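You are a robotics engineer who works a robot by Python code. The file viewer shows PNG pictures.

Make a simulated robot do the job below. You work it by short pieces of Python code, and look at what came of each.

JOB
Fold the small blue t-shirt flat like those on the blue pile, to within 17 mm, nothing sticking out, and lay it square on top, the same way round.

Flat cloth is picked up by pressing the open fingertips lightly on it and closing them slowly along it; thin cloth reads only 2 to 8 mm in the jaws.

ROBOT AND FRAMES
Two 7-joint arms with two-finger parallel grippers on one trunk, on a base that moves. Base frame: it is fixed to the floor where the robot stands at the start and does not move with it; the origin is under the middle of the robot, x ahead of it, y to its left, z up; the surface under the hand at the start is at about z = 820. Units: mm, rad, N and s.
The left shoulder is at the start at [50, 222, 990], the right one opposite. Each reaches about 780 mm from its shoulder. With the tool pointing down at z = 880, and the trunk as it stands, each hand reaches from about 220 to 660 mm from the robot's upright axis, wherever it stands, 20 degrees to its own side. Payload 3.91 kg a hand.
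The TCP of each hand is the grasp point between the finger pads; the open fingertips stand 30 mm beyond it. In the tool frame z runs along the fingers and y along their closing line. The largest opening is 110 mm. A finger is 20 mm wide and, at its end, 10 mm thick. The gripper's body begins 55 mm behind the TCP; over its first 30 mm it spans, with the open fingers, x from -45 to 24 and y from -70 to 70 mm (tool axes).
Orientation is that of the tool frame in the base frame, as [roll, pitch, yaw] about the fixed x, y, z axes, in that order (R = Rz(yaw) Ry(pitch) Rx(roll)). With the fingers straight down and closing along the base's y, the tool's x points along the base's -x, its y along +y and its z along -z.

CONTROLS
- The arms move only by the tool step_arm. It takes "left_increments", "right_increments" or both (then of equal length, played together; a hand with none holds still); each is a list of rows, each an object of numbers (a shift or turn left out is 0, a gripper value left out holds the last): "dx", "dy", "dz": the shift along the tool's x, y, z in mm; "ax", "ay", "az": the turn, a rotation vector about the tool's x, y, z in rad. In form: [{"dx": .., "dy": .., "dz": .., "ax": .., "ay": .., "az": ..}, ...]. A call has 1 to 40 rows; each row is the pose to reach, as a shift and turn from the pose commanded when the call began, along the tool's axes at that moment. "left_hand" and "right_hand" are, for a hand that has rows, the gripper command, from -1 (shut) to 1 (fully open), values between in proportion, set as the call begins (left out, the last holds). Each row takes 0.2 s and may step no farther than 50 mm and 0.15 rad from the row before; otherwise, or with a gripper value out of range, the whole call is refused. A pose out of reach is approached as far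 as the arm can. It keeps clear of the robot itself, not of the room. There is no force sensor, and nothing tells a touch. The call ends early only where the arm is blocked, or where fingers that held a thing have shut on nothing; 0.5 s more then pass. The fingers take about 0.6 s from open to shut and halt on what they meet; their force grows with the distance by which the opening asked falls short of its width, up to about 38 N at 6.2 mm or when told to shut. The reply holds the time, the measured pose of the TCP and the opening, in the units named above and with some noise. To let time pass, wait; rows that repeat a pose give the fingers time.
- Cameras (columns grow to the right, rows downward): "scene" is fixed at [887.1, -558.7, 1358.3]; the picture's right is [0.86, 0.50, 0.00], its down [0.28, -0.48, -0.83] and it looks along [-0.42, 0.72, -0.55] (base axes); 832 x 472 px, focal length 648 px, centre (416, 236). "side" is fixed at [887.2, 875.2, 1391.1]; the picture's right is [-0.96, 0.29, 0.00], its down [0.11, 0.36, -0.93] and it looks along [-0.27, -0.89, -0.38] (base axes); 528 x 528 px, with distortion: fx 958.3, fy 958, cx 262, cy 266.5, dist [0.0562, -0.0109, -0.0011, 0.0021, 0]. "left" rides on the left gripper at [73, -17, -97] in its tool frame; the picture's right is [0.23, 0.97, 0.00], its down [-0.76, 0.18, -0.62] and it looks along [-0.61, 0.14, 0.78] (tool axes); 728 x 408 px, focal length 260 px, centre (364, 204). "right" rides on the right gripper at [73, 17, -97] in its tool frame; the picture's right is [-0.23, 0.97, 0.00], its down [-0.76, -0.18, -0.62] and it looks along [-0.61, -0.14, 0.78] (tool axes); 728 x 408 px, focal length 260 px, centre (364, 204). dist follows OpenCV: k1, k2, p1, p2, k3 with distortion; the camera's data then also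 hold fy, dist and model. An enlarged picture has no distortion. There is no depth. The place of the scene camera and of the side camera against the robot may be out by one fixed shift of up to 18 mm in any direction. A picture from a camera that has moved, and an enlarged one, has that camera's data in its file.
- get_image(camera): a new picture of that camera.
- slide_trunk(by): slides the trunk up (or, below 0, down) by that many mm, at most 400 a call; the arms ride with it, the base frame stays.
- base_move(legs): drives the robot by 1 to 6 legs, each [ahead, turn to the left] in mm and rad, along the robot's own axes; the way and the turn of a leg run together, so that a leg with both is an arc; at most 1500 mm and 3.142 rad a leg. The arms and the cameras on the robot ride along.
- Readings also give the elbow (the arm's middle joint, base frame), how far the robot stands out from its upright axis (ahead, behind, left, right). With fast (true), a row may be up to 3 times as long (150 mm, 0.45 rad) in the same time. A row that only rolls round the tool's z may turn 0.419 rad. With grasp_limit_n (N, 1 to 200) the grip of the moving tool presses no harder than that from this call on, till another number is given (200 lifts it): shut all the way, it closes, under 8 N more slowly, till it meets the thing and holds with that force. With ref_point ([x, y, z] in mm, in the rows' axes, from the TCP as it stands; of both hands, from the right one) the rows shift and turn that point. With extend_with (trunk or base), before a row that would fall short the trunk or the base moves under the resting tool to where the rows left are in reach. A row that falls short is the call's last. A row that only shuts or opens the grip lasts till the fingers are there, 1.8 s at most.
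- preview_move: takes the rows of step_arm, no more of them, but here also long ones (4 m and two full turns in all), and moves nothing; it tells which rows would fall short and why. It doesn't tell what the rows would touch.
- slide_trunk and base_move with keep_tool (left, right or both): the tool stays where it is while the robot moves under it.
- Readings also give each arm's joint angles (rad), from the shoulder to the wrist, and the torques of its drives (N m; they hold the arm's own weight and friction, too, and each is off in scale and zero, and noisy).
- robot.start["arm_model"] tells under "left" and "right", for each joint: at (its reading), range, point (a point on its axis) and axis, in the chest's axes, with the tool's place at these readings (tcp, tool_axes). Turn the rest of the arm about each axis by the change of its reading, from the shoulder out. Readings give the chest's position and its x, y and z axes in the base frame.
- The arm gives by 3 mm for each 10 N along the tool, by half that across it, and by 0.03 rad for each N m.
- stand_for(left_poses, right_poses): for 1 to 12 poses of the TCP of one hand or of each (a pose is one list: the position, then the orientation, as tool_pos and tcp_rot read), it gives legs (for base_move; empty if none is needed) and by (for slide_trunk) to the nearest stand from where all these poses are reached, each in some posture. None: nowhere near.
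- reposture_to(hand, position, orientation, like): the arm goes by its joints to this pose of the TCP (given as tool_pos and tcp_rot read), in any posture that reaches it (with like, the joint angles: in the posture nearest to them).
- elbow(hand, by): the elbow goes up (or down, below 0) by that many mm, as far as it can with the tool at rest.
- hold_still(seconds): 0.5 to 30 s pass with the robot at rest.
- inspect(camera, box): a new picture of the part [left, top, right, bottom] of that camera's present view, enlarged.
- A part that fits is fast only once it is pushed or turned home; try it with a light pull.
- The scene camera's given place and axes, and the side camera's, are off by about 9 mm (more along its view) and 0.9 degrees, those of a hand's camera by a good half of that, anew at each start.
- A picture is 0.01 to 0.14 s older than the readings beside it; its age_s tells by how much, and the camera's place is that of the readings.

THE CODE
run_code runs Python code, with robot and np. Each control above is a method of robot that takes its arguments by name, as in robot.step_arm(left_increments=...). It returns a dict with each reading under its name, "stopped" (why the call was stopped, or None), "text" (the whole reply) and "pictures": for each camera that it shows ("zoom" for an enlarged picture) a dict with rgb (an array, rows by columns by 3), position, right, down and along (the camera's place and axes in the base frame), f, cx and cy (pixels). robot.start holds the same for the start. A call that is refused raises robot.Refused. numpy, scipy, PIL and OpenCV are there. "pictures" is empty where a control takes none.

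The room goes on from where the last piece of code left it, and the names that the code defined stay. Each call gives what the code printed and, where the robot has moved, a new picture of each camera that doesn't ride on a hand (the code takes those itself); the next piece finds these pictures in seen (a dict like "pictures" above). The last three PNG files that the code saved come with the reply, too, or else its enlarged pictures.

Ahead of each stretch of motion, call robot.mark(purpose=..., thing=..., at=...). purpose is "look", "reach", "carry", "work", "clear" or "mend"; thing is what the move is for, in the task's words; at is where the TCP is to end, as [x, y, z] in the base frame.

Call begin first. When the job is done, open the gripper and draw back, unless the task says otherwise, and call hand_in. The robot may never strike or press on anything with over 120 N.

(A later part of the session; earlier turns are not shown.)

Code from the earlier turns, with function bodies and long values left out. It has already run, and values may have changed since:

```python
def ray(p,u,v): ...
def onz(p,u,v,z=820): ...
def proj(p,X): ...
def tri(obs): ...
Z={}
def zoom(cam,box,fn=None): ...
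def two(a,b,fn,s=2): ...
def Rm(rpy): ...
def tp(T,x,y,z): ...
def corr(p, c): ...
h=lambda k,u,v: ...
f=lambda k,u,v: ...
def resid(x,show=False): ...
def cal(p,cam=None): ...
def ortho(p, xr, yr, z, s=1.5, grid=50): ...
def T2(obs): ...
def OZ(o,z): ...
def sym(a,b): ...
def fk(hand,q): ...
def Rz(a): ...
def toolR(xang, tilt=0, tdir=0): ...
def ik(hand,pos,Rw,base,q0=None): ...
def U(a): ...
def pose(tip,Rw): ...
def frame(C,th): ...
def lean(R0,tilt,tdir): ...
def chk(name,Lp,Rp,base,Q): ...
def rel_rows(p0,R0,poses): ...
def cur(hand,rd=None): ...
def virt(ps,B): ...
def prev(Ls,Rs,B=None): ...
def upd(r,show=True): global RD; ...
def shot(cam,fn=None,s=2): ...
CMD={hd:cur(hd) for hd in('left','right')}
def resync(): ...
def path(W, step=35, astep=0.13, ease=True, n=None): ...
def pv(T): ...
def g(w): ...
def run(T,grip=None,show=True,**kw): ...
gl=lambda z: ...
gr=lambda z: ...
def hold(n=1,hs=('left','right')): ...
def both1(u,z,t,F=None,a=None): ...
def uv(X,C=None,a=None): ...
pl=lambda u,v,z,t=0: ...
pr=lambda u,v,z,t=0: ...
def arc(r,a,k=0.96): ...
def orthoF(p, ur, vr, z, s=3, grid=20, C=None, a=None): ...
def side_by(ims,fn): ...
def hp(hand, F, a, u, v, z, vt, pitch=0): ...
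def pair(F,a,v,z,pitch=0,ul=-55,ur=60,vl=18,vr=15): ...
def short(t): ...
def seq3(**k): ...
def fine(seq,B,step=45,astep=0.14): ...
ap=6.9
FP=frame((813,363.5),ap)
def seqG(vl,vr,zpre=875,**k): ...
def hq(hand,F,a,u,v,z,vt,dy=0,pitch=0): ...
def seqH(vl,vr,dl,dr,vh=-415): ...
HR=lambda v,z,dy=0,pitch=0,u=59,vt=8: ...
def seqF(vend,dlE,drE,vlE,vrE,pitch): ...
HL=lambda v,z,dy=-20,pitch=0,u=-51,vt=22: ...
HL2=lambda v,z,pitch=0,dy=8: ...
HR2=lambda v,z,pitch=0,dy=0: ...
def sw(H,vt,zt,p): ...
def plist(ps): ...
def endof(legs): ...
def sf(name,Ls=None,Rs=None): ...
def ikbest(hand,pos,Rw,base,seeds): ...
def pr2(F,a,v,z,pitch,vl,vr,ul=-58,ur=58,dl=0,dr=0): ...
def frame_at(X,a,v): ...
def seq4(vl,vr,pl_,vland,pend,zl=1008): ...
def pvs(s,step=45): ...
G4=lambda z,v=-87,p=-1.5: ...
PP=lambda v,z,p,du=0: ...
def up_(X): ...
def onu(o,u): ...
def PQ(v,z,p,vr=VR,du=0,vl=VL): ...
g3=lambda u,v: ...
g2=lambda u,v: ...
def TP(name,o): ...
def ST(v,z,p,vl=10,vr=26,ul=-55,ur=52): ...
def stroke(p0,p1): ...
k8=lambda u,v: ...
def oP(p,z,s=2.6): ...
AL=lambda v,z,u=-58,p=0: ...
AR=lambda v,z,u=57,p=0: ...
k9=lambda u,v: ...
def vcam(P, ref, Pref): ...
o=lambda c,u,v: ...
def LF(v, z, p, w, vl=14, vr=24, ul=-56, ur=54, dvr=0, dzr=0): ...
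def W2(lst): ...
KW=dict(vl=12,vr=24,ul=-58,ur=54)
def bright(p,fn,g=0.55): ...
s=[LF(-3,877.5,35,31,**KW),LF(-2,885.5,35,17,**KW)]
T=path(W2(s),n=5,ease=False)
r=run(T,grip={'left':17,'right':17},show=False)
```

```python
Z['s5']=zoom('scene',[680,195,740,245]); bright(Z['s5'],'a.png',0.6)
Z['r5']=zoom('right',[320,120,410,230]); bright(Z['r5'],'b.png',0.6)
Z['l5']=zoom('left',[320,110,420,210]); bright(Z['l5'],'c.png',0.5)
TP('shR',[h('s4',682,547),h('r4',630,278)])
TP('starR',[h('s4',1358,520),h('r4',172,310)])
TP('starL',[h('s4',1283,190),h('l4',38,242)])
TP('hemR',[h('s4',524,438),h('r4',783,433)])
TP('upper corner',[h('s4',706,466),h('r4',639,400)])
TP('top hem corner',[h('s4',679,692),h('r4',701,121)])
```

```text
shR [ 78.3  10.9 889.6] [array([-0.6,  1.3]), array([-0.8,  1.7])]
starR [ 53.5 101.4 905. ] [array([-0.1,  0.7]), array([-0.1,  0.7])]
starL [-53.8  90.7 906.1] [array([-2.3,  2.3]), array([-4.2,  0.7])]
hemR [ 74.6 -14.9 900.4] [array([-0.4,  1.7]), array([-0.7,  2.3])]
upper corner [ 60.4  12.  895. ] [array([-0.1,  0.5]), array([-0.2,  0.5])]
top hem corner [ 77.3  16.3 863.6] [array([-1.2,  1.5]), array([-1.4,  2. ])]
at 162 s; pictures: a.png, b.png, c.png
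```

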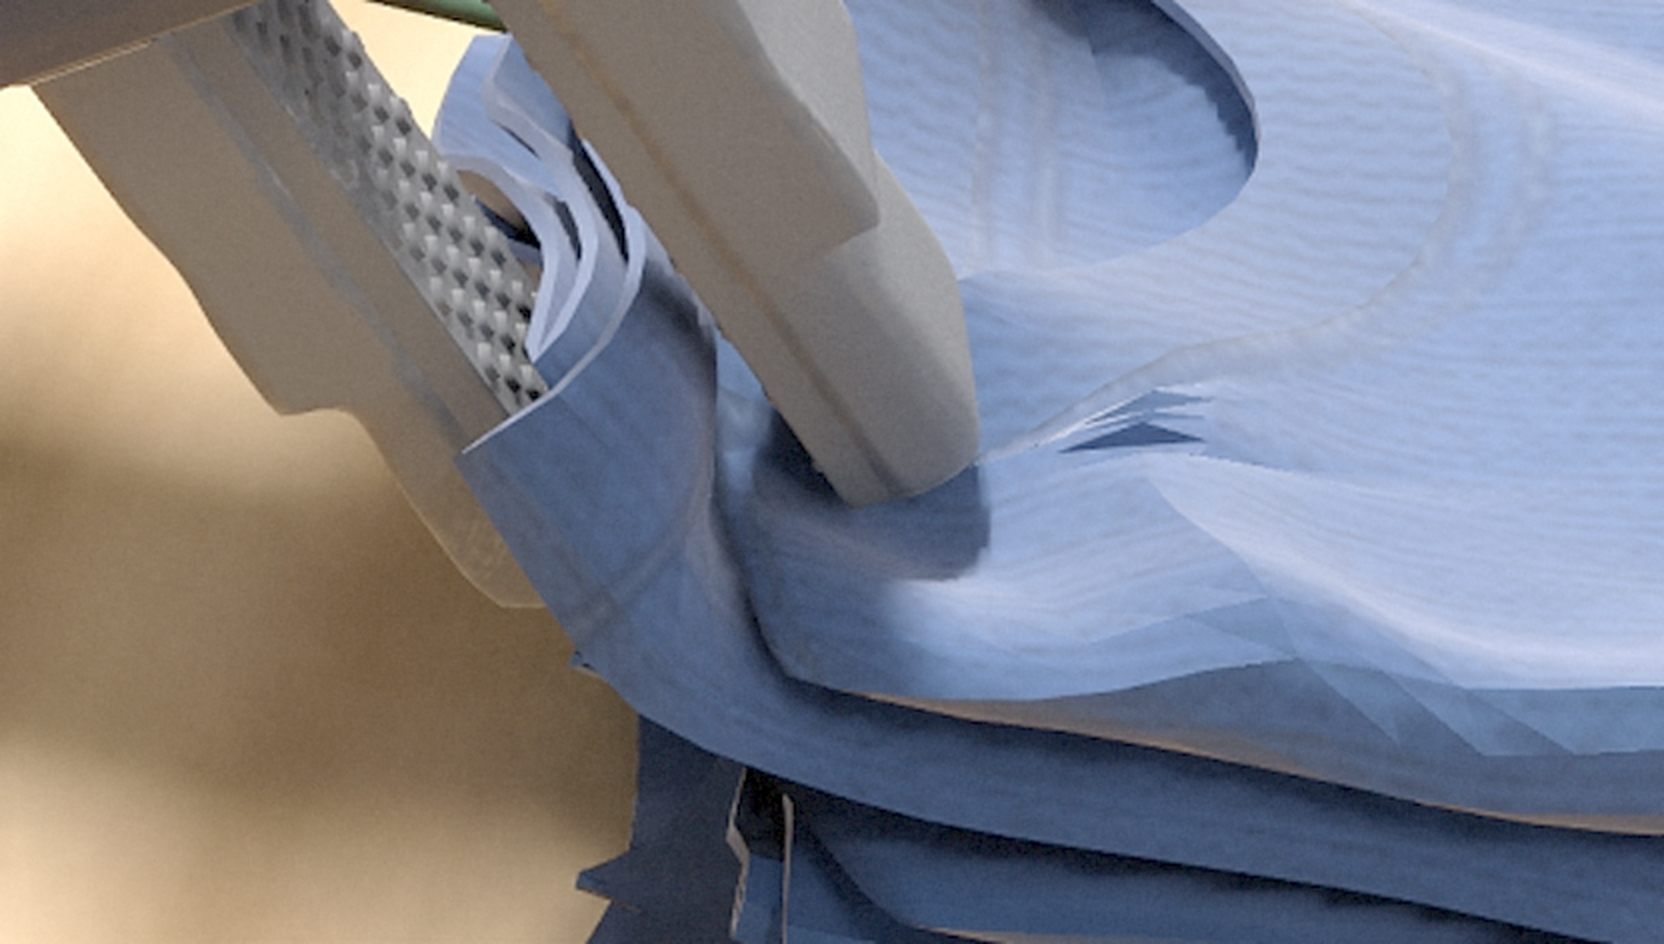

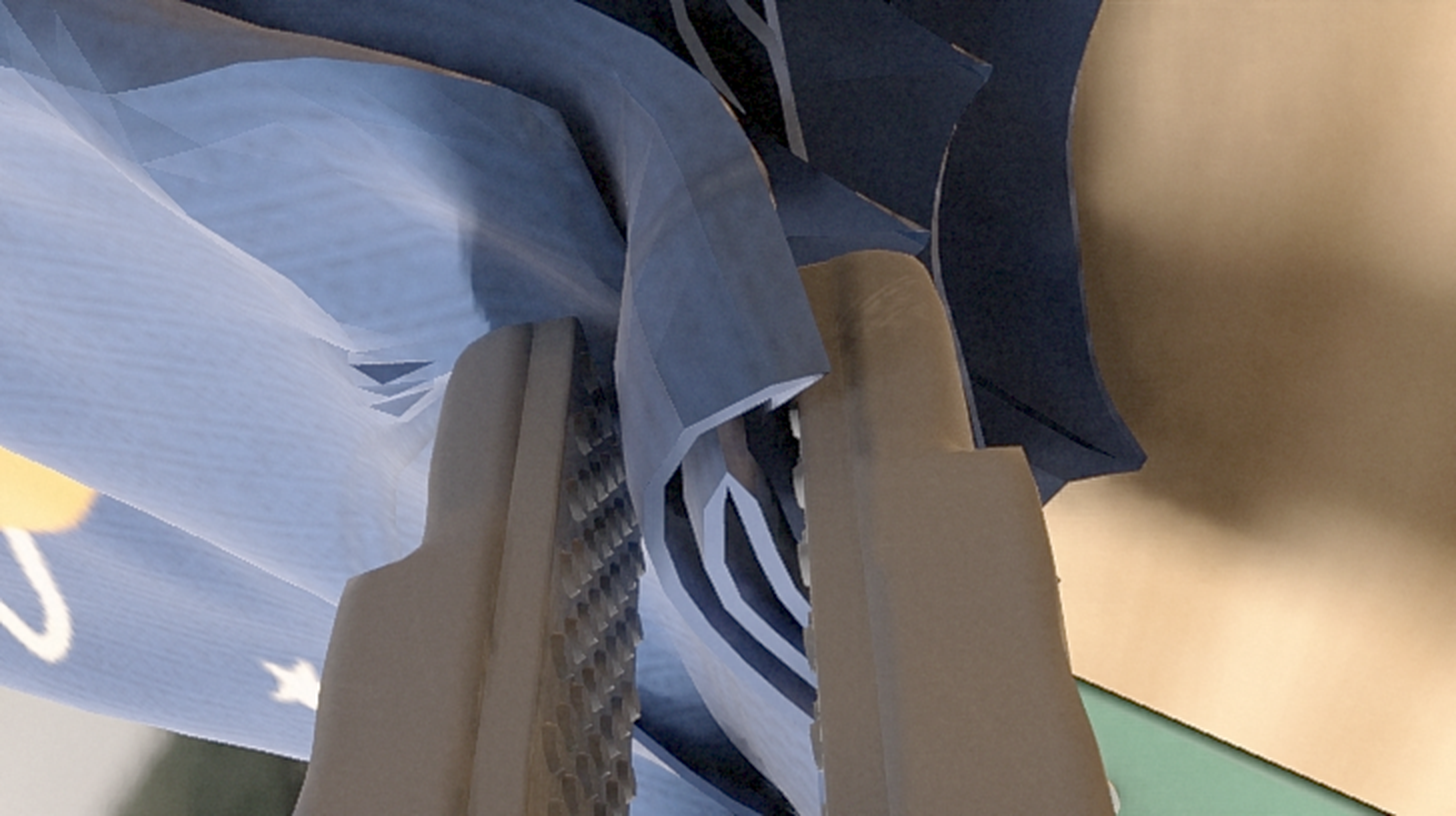

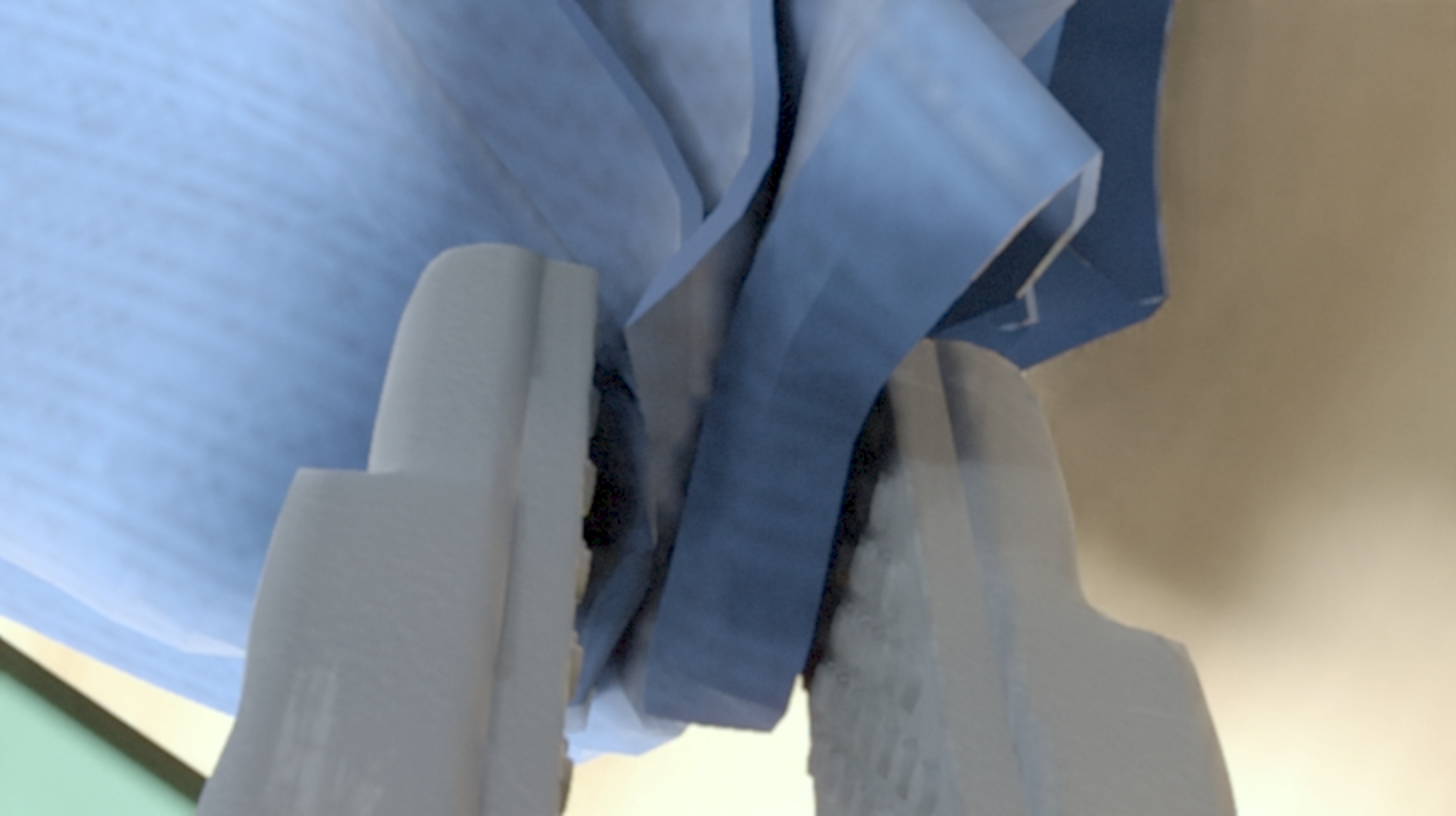

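```python
Lf=LF(2,889,35,8,**KW)[0]
T={'left':[CMD['left'],CMD['left'],Lf,Lf],'right':[LF(-3,883,35,34,**KW)[1],LF(-2.5,879,35,34,**KW)[1],LF(-2.5,874,35,34,**KW)[1],LF(-2.5,872.3,35,34,**KW)[1]]}
r=run(T,grip={'left':0,'right':34},show=False); print(r['t'],r['left_grip_width'],r['right_grip_width'],r['stopped'],cur('right')[0]-CMD['right'][0],r['right_joint torques'])
T=path({'right':[LF(-2,882,35,17,**KW)[1]]},n=5,ease=False)
r=run(T,grip={'right':17},show=False); print(r['t'],r['left_grip_width'],r['right_grip_width'],r['stopped'],cur('right')[0]-CMD['right'][0],r['right_joint torques'])
Z['s5']=zoom('scene',[680,195,740,245]); bright(Z['s5'],'a.png',0.6)
Z['r5']=zoom('right',[320,120,410,230]); bright(Z['r5'],'b.png',0.6)
Z['l5']=zoom('left',[320,110,420,210]); bright(Z['l5'],'c.png',0.5)
```

```text
163.4 7.8 33.9 None [-0.67 -0.28  0.77] [12.45, -0.89, 5.41, 1.46, -0.47, -0.63, -0.04]
165.2 6.2 16.4 None [ 0.04 -0.3   0.64] [12.38, -2.09, 6.06, 1.85, -0.44, -0.42, -0.06]
at 165 s; pictures: scene, side, a.png, b.png, c.png
```

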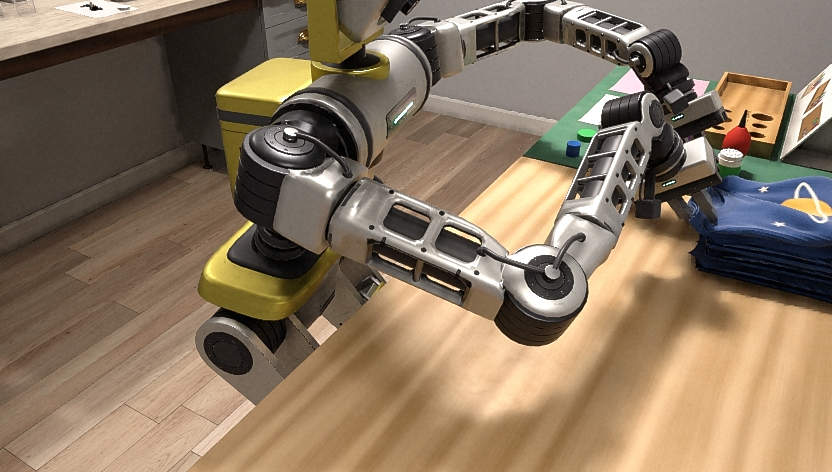

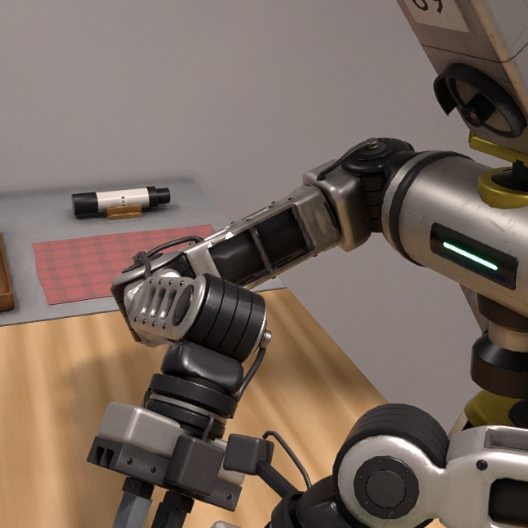

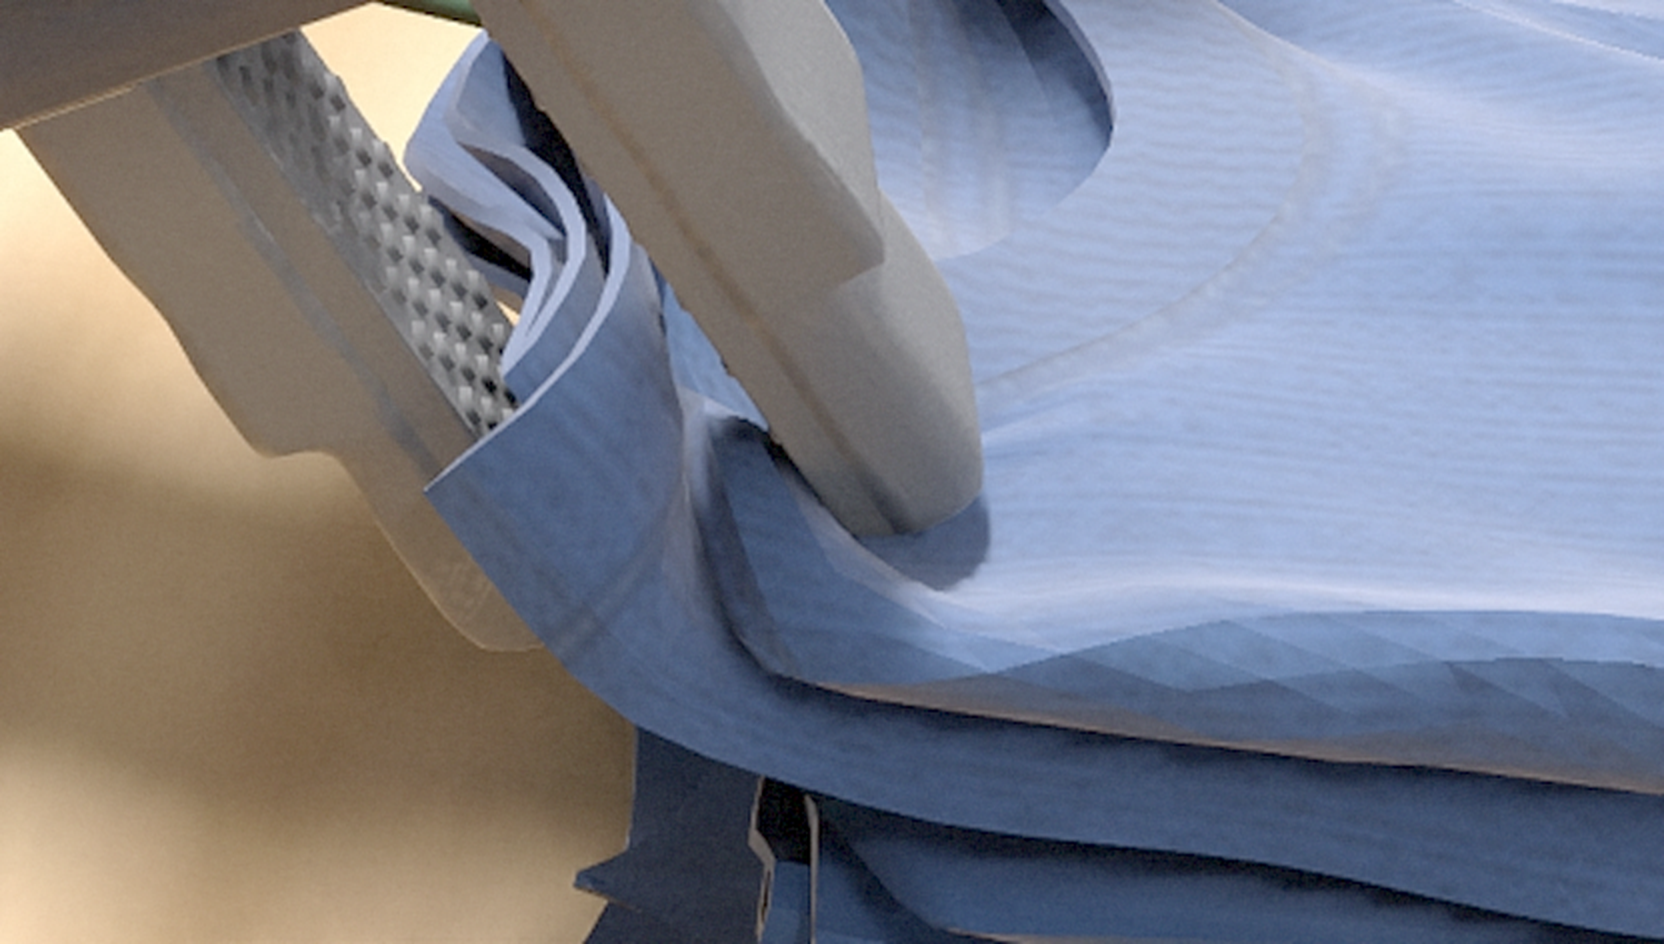

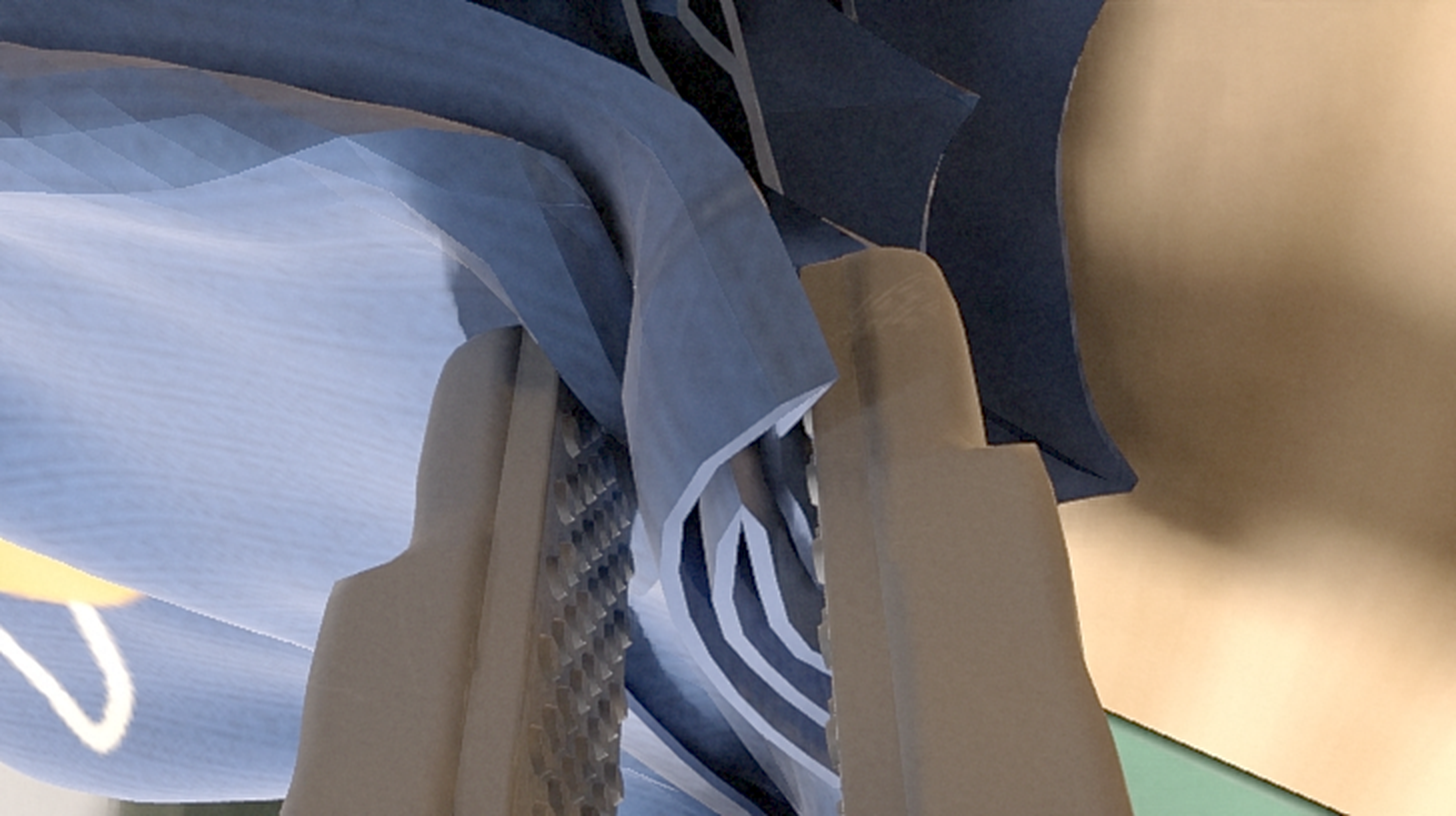

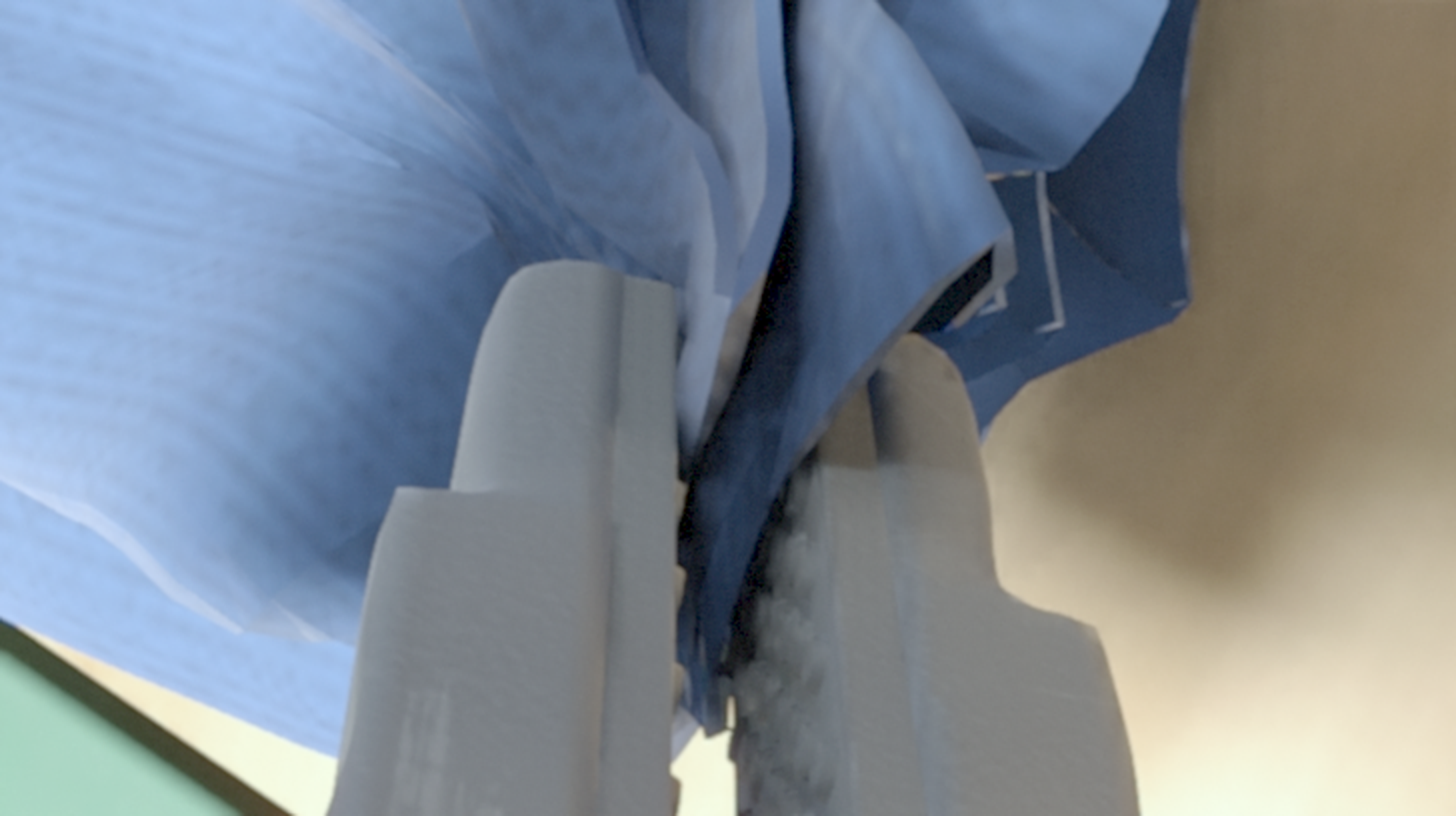

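```python
Rf=LF(2,887.5,35,8,**KW)[1]
T=path({'right':[Rf]},n=4,ease=False)
r=run(T,grip={'right':0},show=False); print(r['t'],r['left_grip_width'],r['right_grip_width'],r['stopped'])
def CT(v,z,p,vl=12,vr=24,ul=-58,ur=54,dvr=0,dzr=0,du=0):
    return hq('left',FP,ap,ul+du,v,z,vl,0,p),hq('right',FP,ap,ur+du,v+dvr,z+dzr,vr,0,p)
for hd in CMD: print(hd,up_(CMD[hd][0]+30*CMD[hd][1][:,2]))
Z['s']=zoom('scene',[675,150,832,310],'a.png')
Z['l']=shot('left','b.png',2)
Z['r']=shot('right','c.png',2)
```

```text
167.2 6.2 7.4 None
left [-58.    4.1 893. ]
right [ 54.    2.9 893.1]
at 167 s; pictures: scene, side, a.png, b.png, c.png
```

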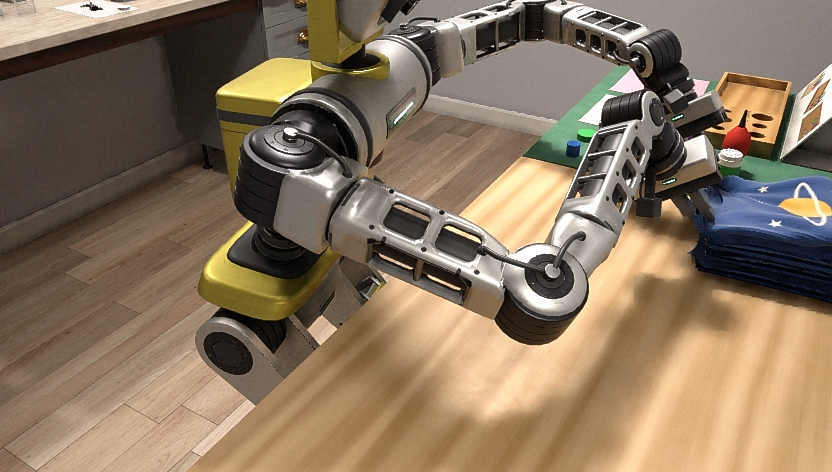

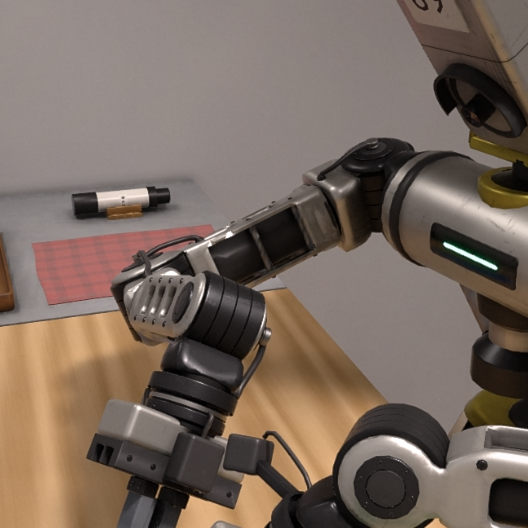

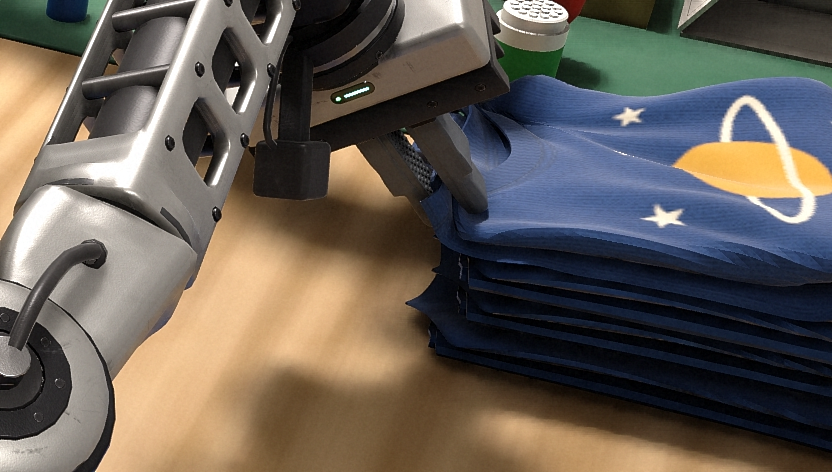

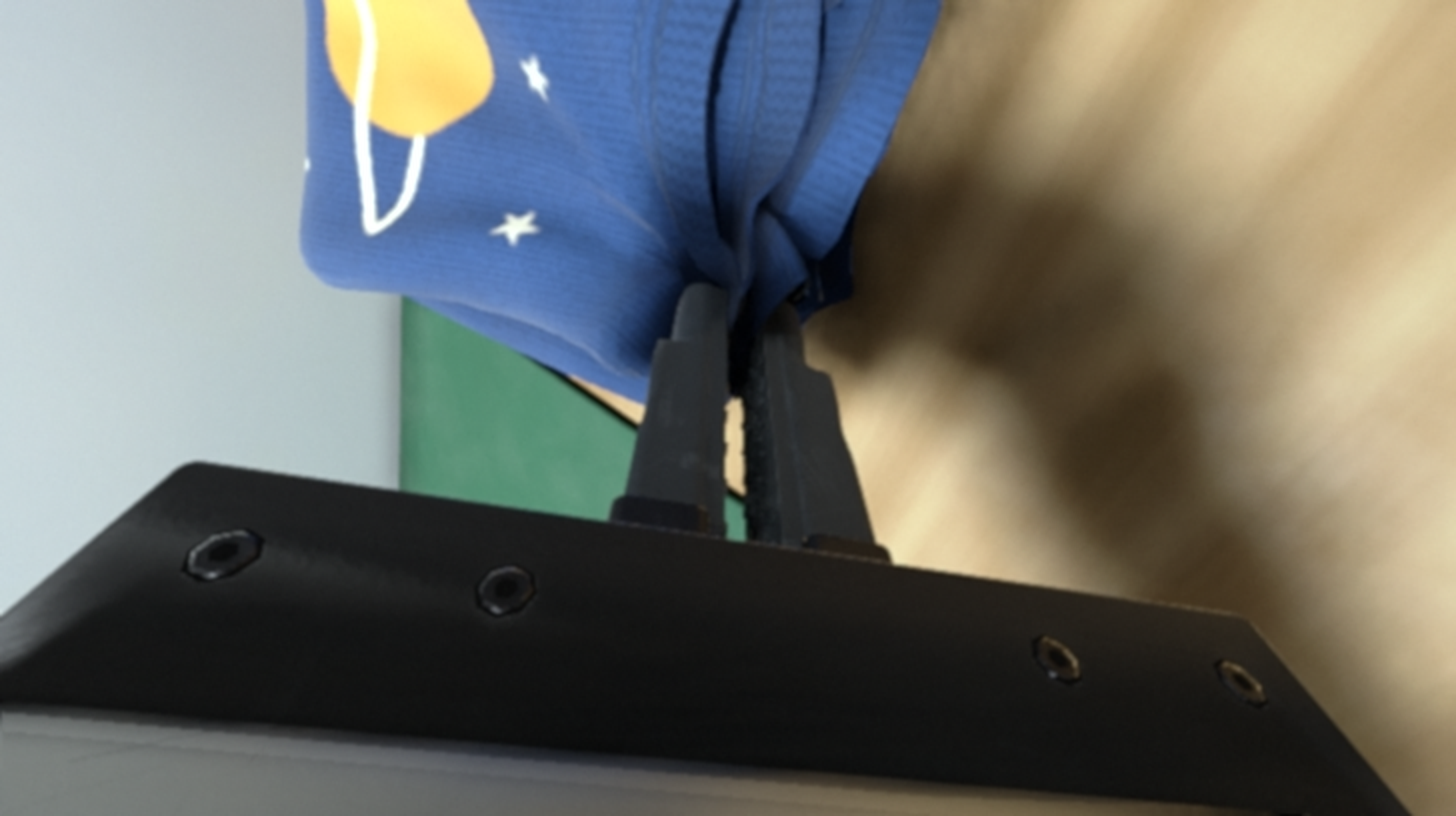

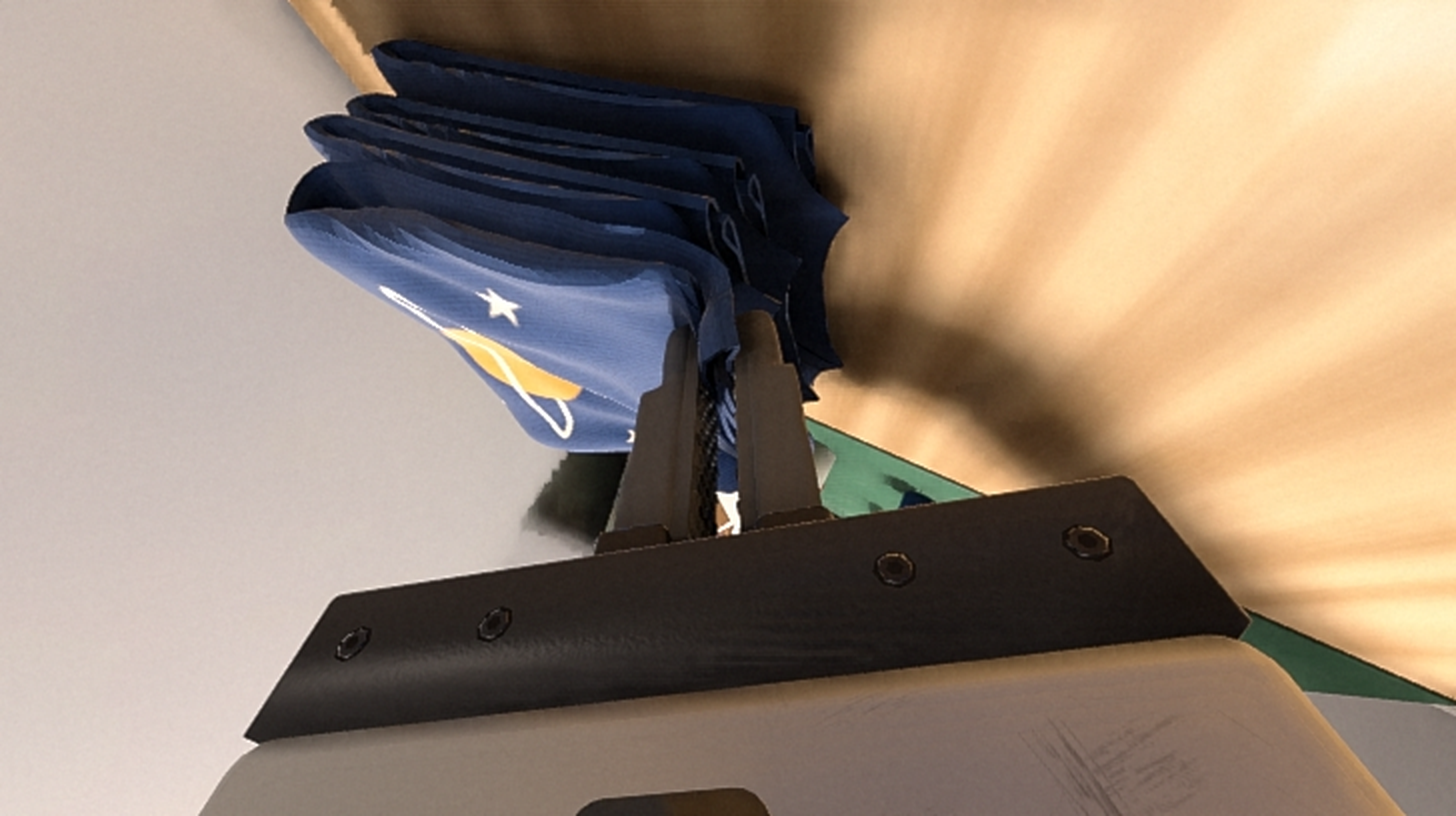

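```python
for pe in(45,52,58,64,70):
  for vr in(16,24):
    vrs=np.linspace(24,vr,7)
    pts=[(14,925,35),(40,975,36),(85,1022,36+(pe-36)*.35),(140,1055,36+(pe-36)*.7),(185,1075,36+(pe-36)*.93),(205,1082,pe),(212,1076,pe)]
    s=[CT(v,z,p,vr=q_) for (v,z,p),q_ in zip(pts,vrs)]
    T=path(W2(s),step=25,astep=0.12)
    print(pe,vr,len(T['left']),short(pv(T)))
```

```text
45 16 14 right : row 12, 13, 14 (row 12: joint 2 at its end ; short by 14.0 mm and 0.017 rad
45 24 14 right : row 12, 13, 14 (row 12: the arm is stretched; short by 5.0 mm and 0.0 rad
52 16 14 right : row 13, 14 (row 13: joint 2 at its end ; short by 9.0 mm and 0.017 rad
52 24 14 right : row 14 (row 14: joint 2, 4 at its end ; short by 4.0 mm and 0.0 rad
58 16 14 every row is in reach
58 24 14 every row is in reach
64 16 13 every row is in reach
64 24 13 every row is in reach
70 16 13 every row is in reach
70 24 13 every row is in reach
at 167 s; pictures: scene, side
```

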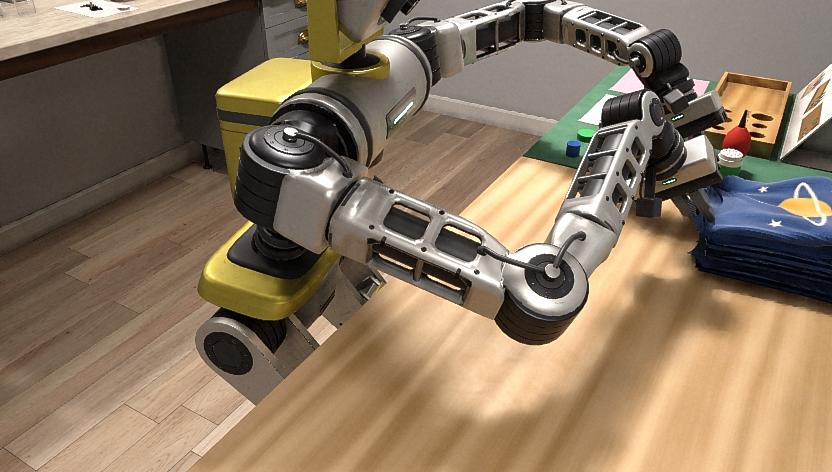

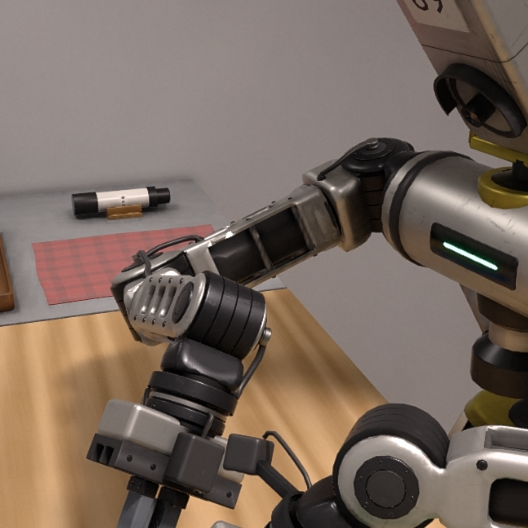

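```python
s=[CT(7,906,35,dvr=-1),CT(15,930,35),CT(40,978,37)]
T=path(W2(s),step=15,astep=0.12)
T={hd:[CMD[hd]]+T[hd] for hd in T}
print(len(T['left']),short(pv(T)))
robot.mark(purpose='carry',thing='small blue t-shirt: lift it and lay it square on the pile',at=[float(x) for x in CT(200,1085,60)[0][0]])
r=run(T,grip={'left':0,'right':0},grasp_limit_n=25)
Z['s']=zoom('scene',[660,110,832,300],'a.png')
Z['l']=shot('left','b.png',2)
Z['r']=shot('right','c.png',2)
```

```text
9 every row is in reach
stopped None t 169.6 base [331.3, 83.4, 0.236] chest [335.4, 81.9, 1040.2]
  left [827.6, 430.6, 1001.4] [-2.487, -0.169, -1.578] w 5.9 elb [455.0, 576.0, 1093.0] q [1.855, 0.942, -1.597, 1.669, -1.576, 1.11, -0.988]
  right [844.2, 300.0, 999.8] [-2.452, 0.333, -1.189] w 5.9 elb [724.0, -47.0, 1009.0] q [1.435, 0.04, -1.054, 1.436, -2.304, 1.477, 2.751]
  err left [ 0.14  0.64 -0.04] [-2.17  1.82 -0.71] tq [11.01, -1.6, 4.69, -1.47, -0.03, -0.46, 0.12]
  err right [-0.09 -0.6  -0.09] [ 1.96  0.92 -0.39] tq [13.72, -1.0, 6.3, 1.46, -0.51, -0.47, -0.03]
at 170 s; pictures: scene, side, a.png, b.png, c.png
```

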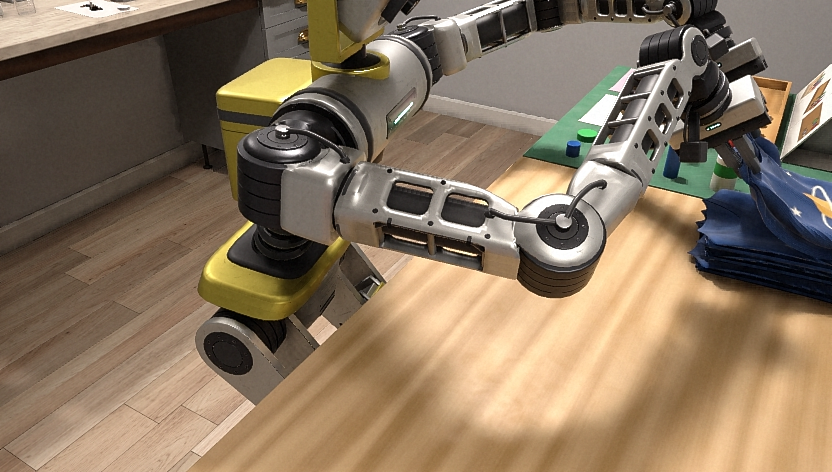

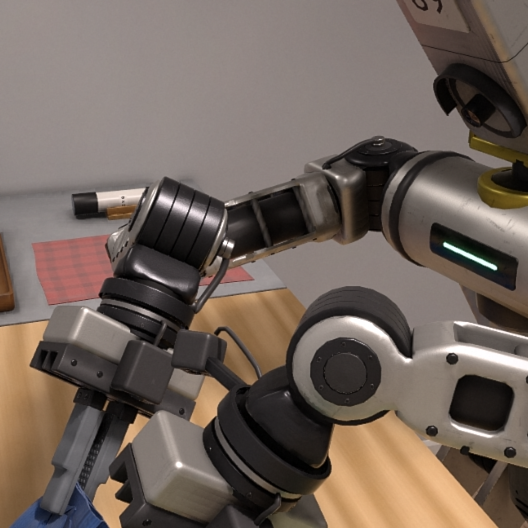

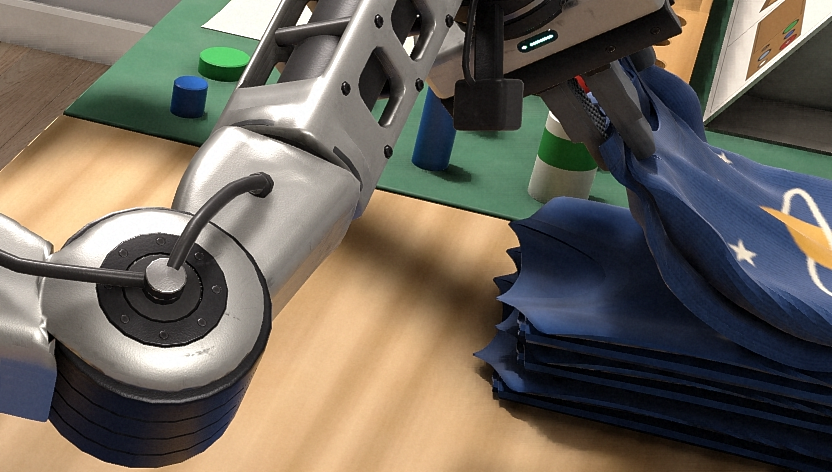

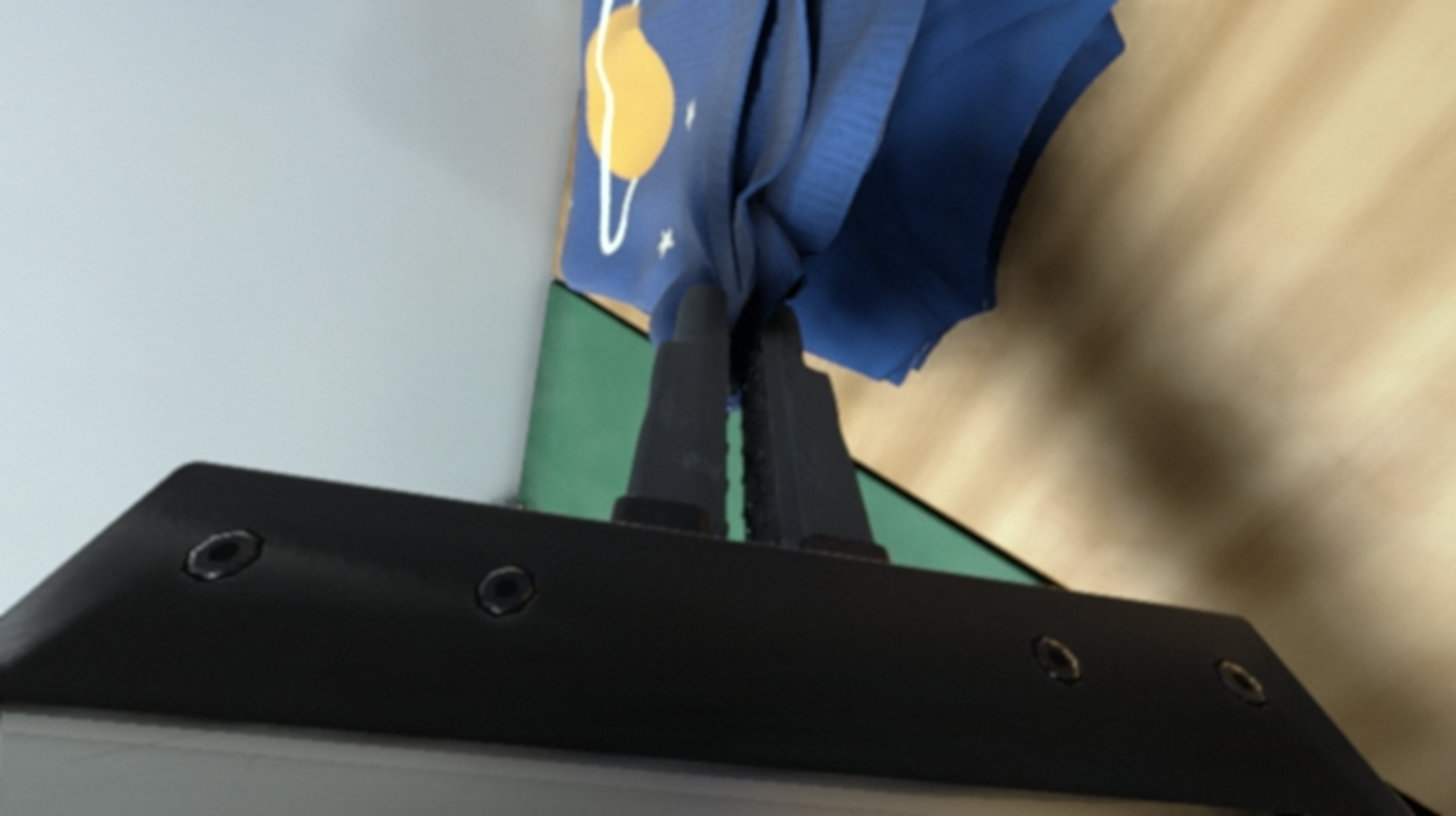

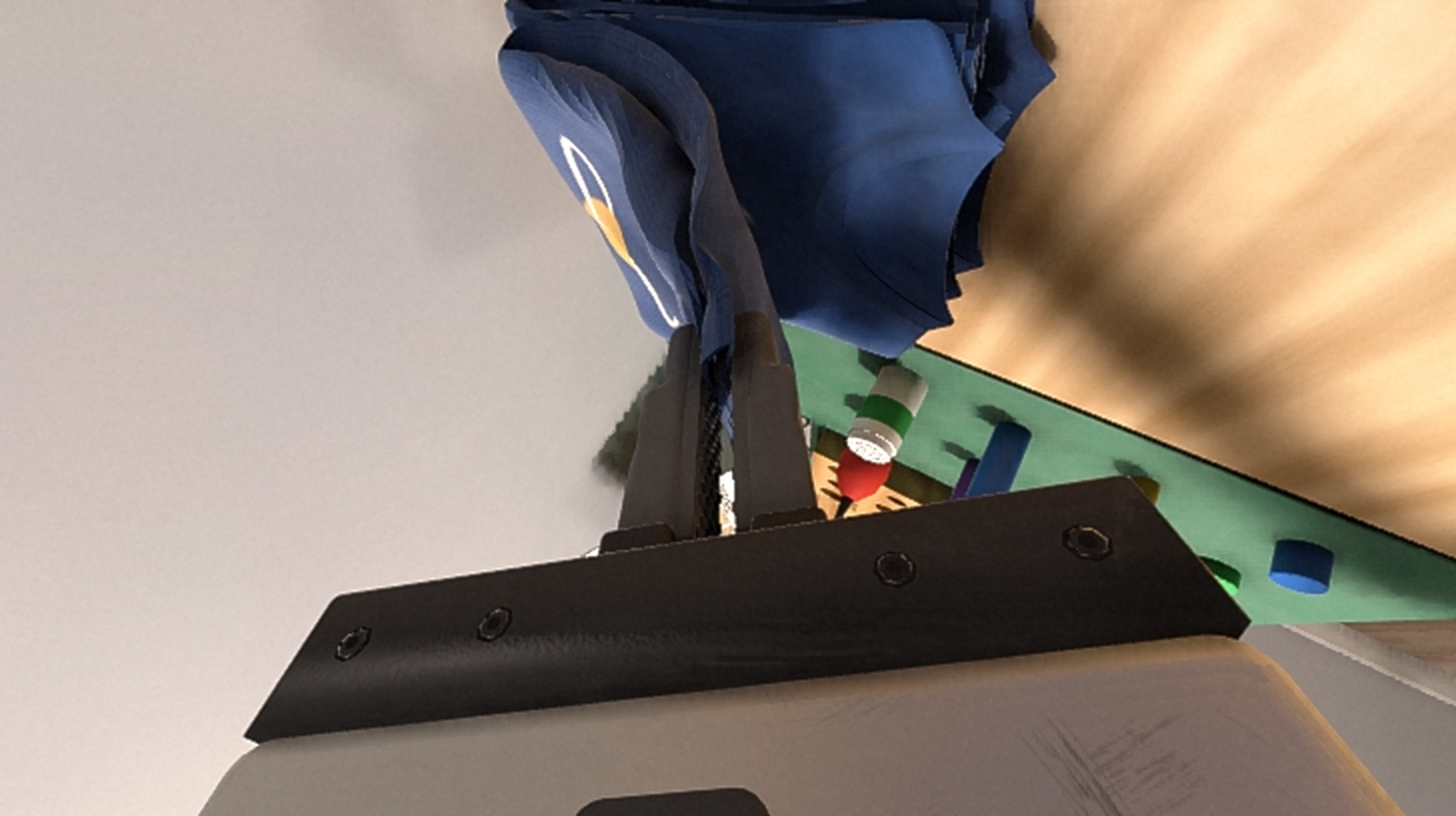

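```python
s=[CT(85,1024,44,vr=22),CT(135,1062,52,vr=20),CT(175,1086,58,vr=18),CT(200,1092,60,vr=17)]
T=path(W2(s),step=22,astep=0.12)
T={hd:T[hd]+[T[hd][-1]]*2 for hd in T}
print(len(T['left']),short(pv(T)))
r=run(T)
Z['s']=zoom('scene',[660,30,832,300],'a.png')
Z['l']=shot('left','b.png',2)
Z['r']=shot('right','c.png',2)
```

```text
13 every row is in reach
stopped None t 172.4 base [331.3, 83.4, 0.236] chest [335.5, 81.9, 1039.3]
  left [978.9, 448.7, 1106.0] [-2.084, -0.108, -1.634] w 5.9 elb [542.0, 508.0, 1111.0] q [1.841, 0.565, -1.499, 1.0, -1.602, 0.82, -1.326]
  right [994.9, 321.5, 1105.9] [-2.075, 0.148, -1.192] w 5.9 elb [689.0, 26.0, 1096.0] q [1.737, -0.227, -1.086, 0.578, -2.447, 1.031, 2.36]
  err left [ 0.29  0.45 -0.67] [-3.9  -0.63 -1.5 ] tq [14.4, -1.9, 4.13, -0.93, 0.16, -0.61, 0.12]
  err right [ 0.47 -0.73 -0.44] [ 1.3   0.23 -0.5 ] tq [15.55, 1.5, 3.39, 2.42, -0.56, -0.62, -0.1]
at 173 s; pictures: scene, side, a.png, b.png, c.png
```

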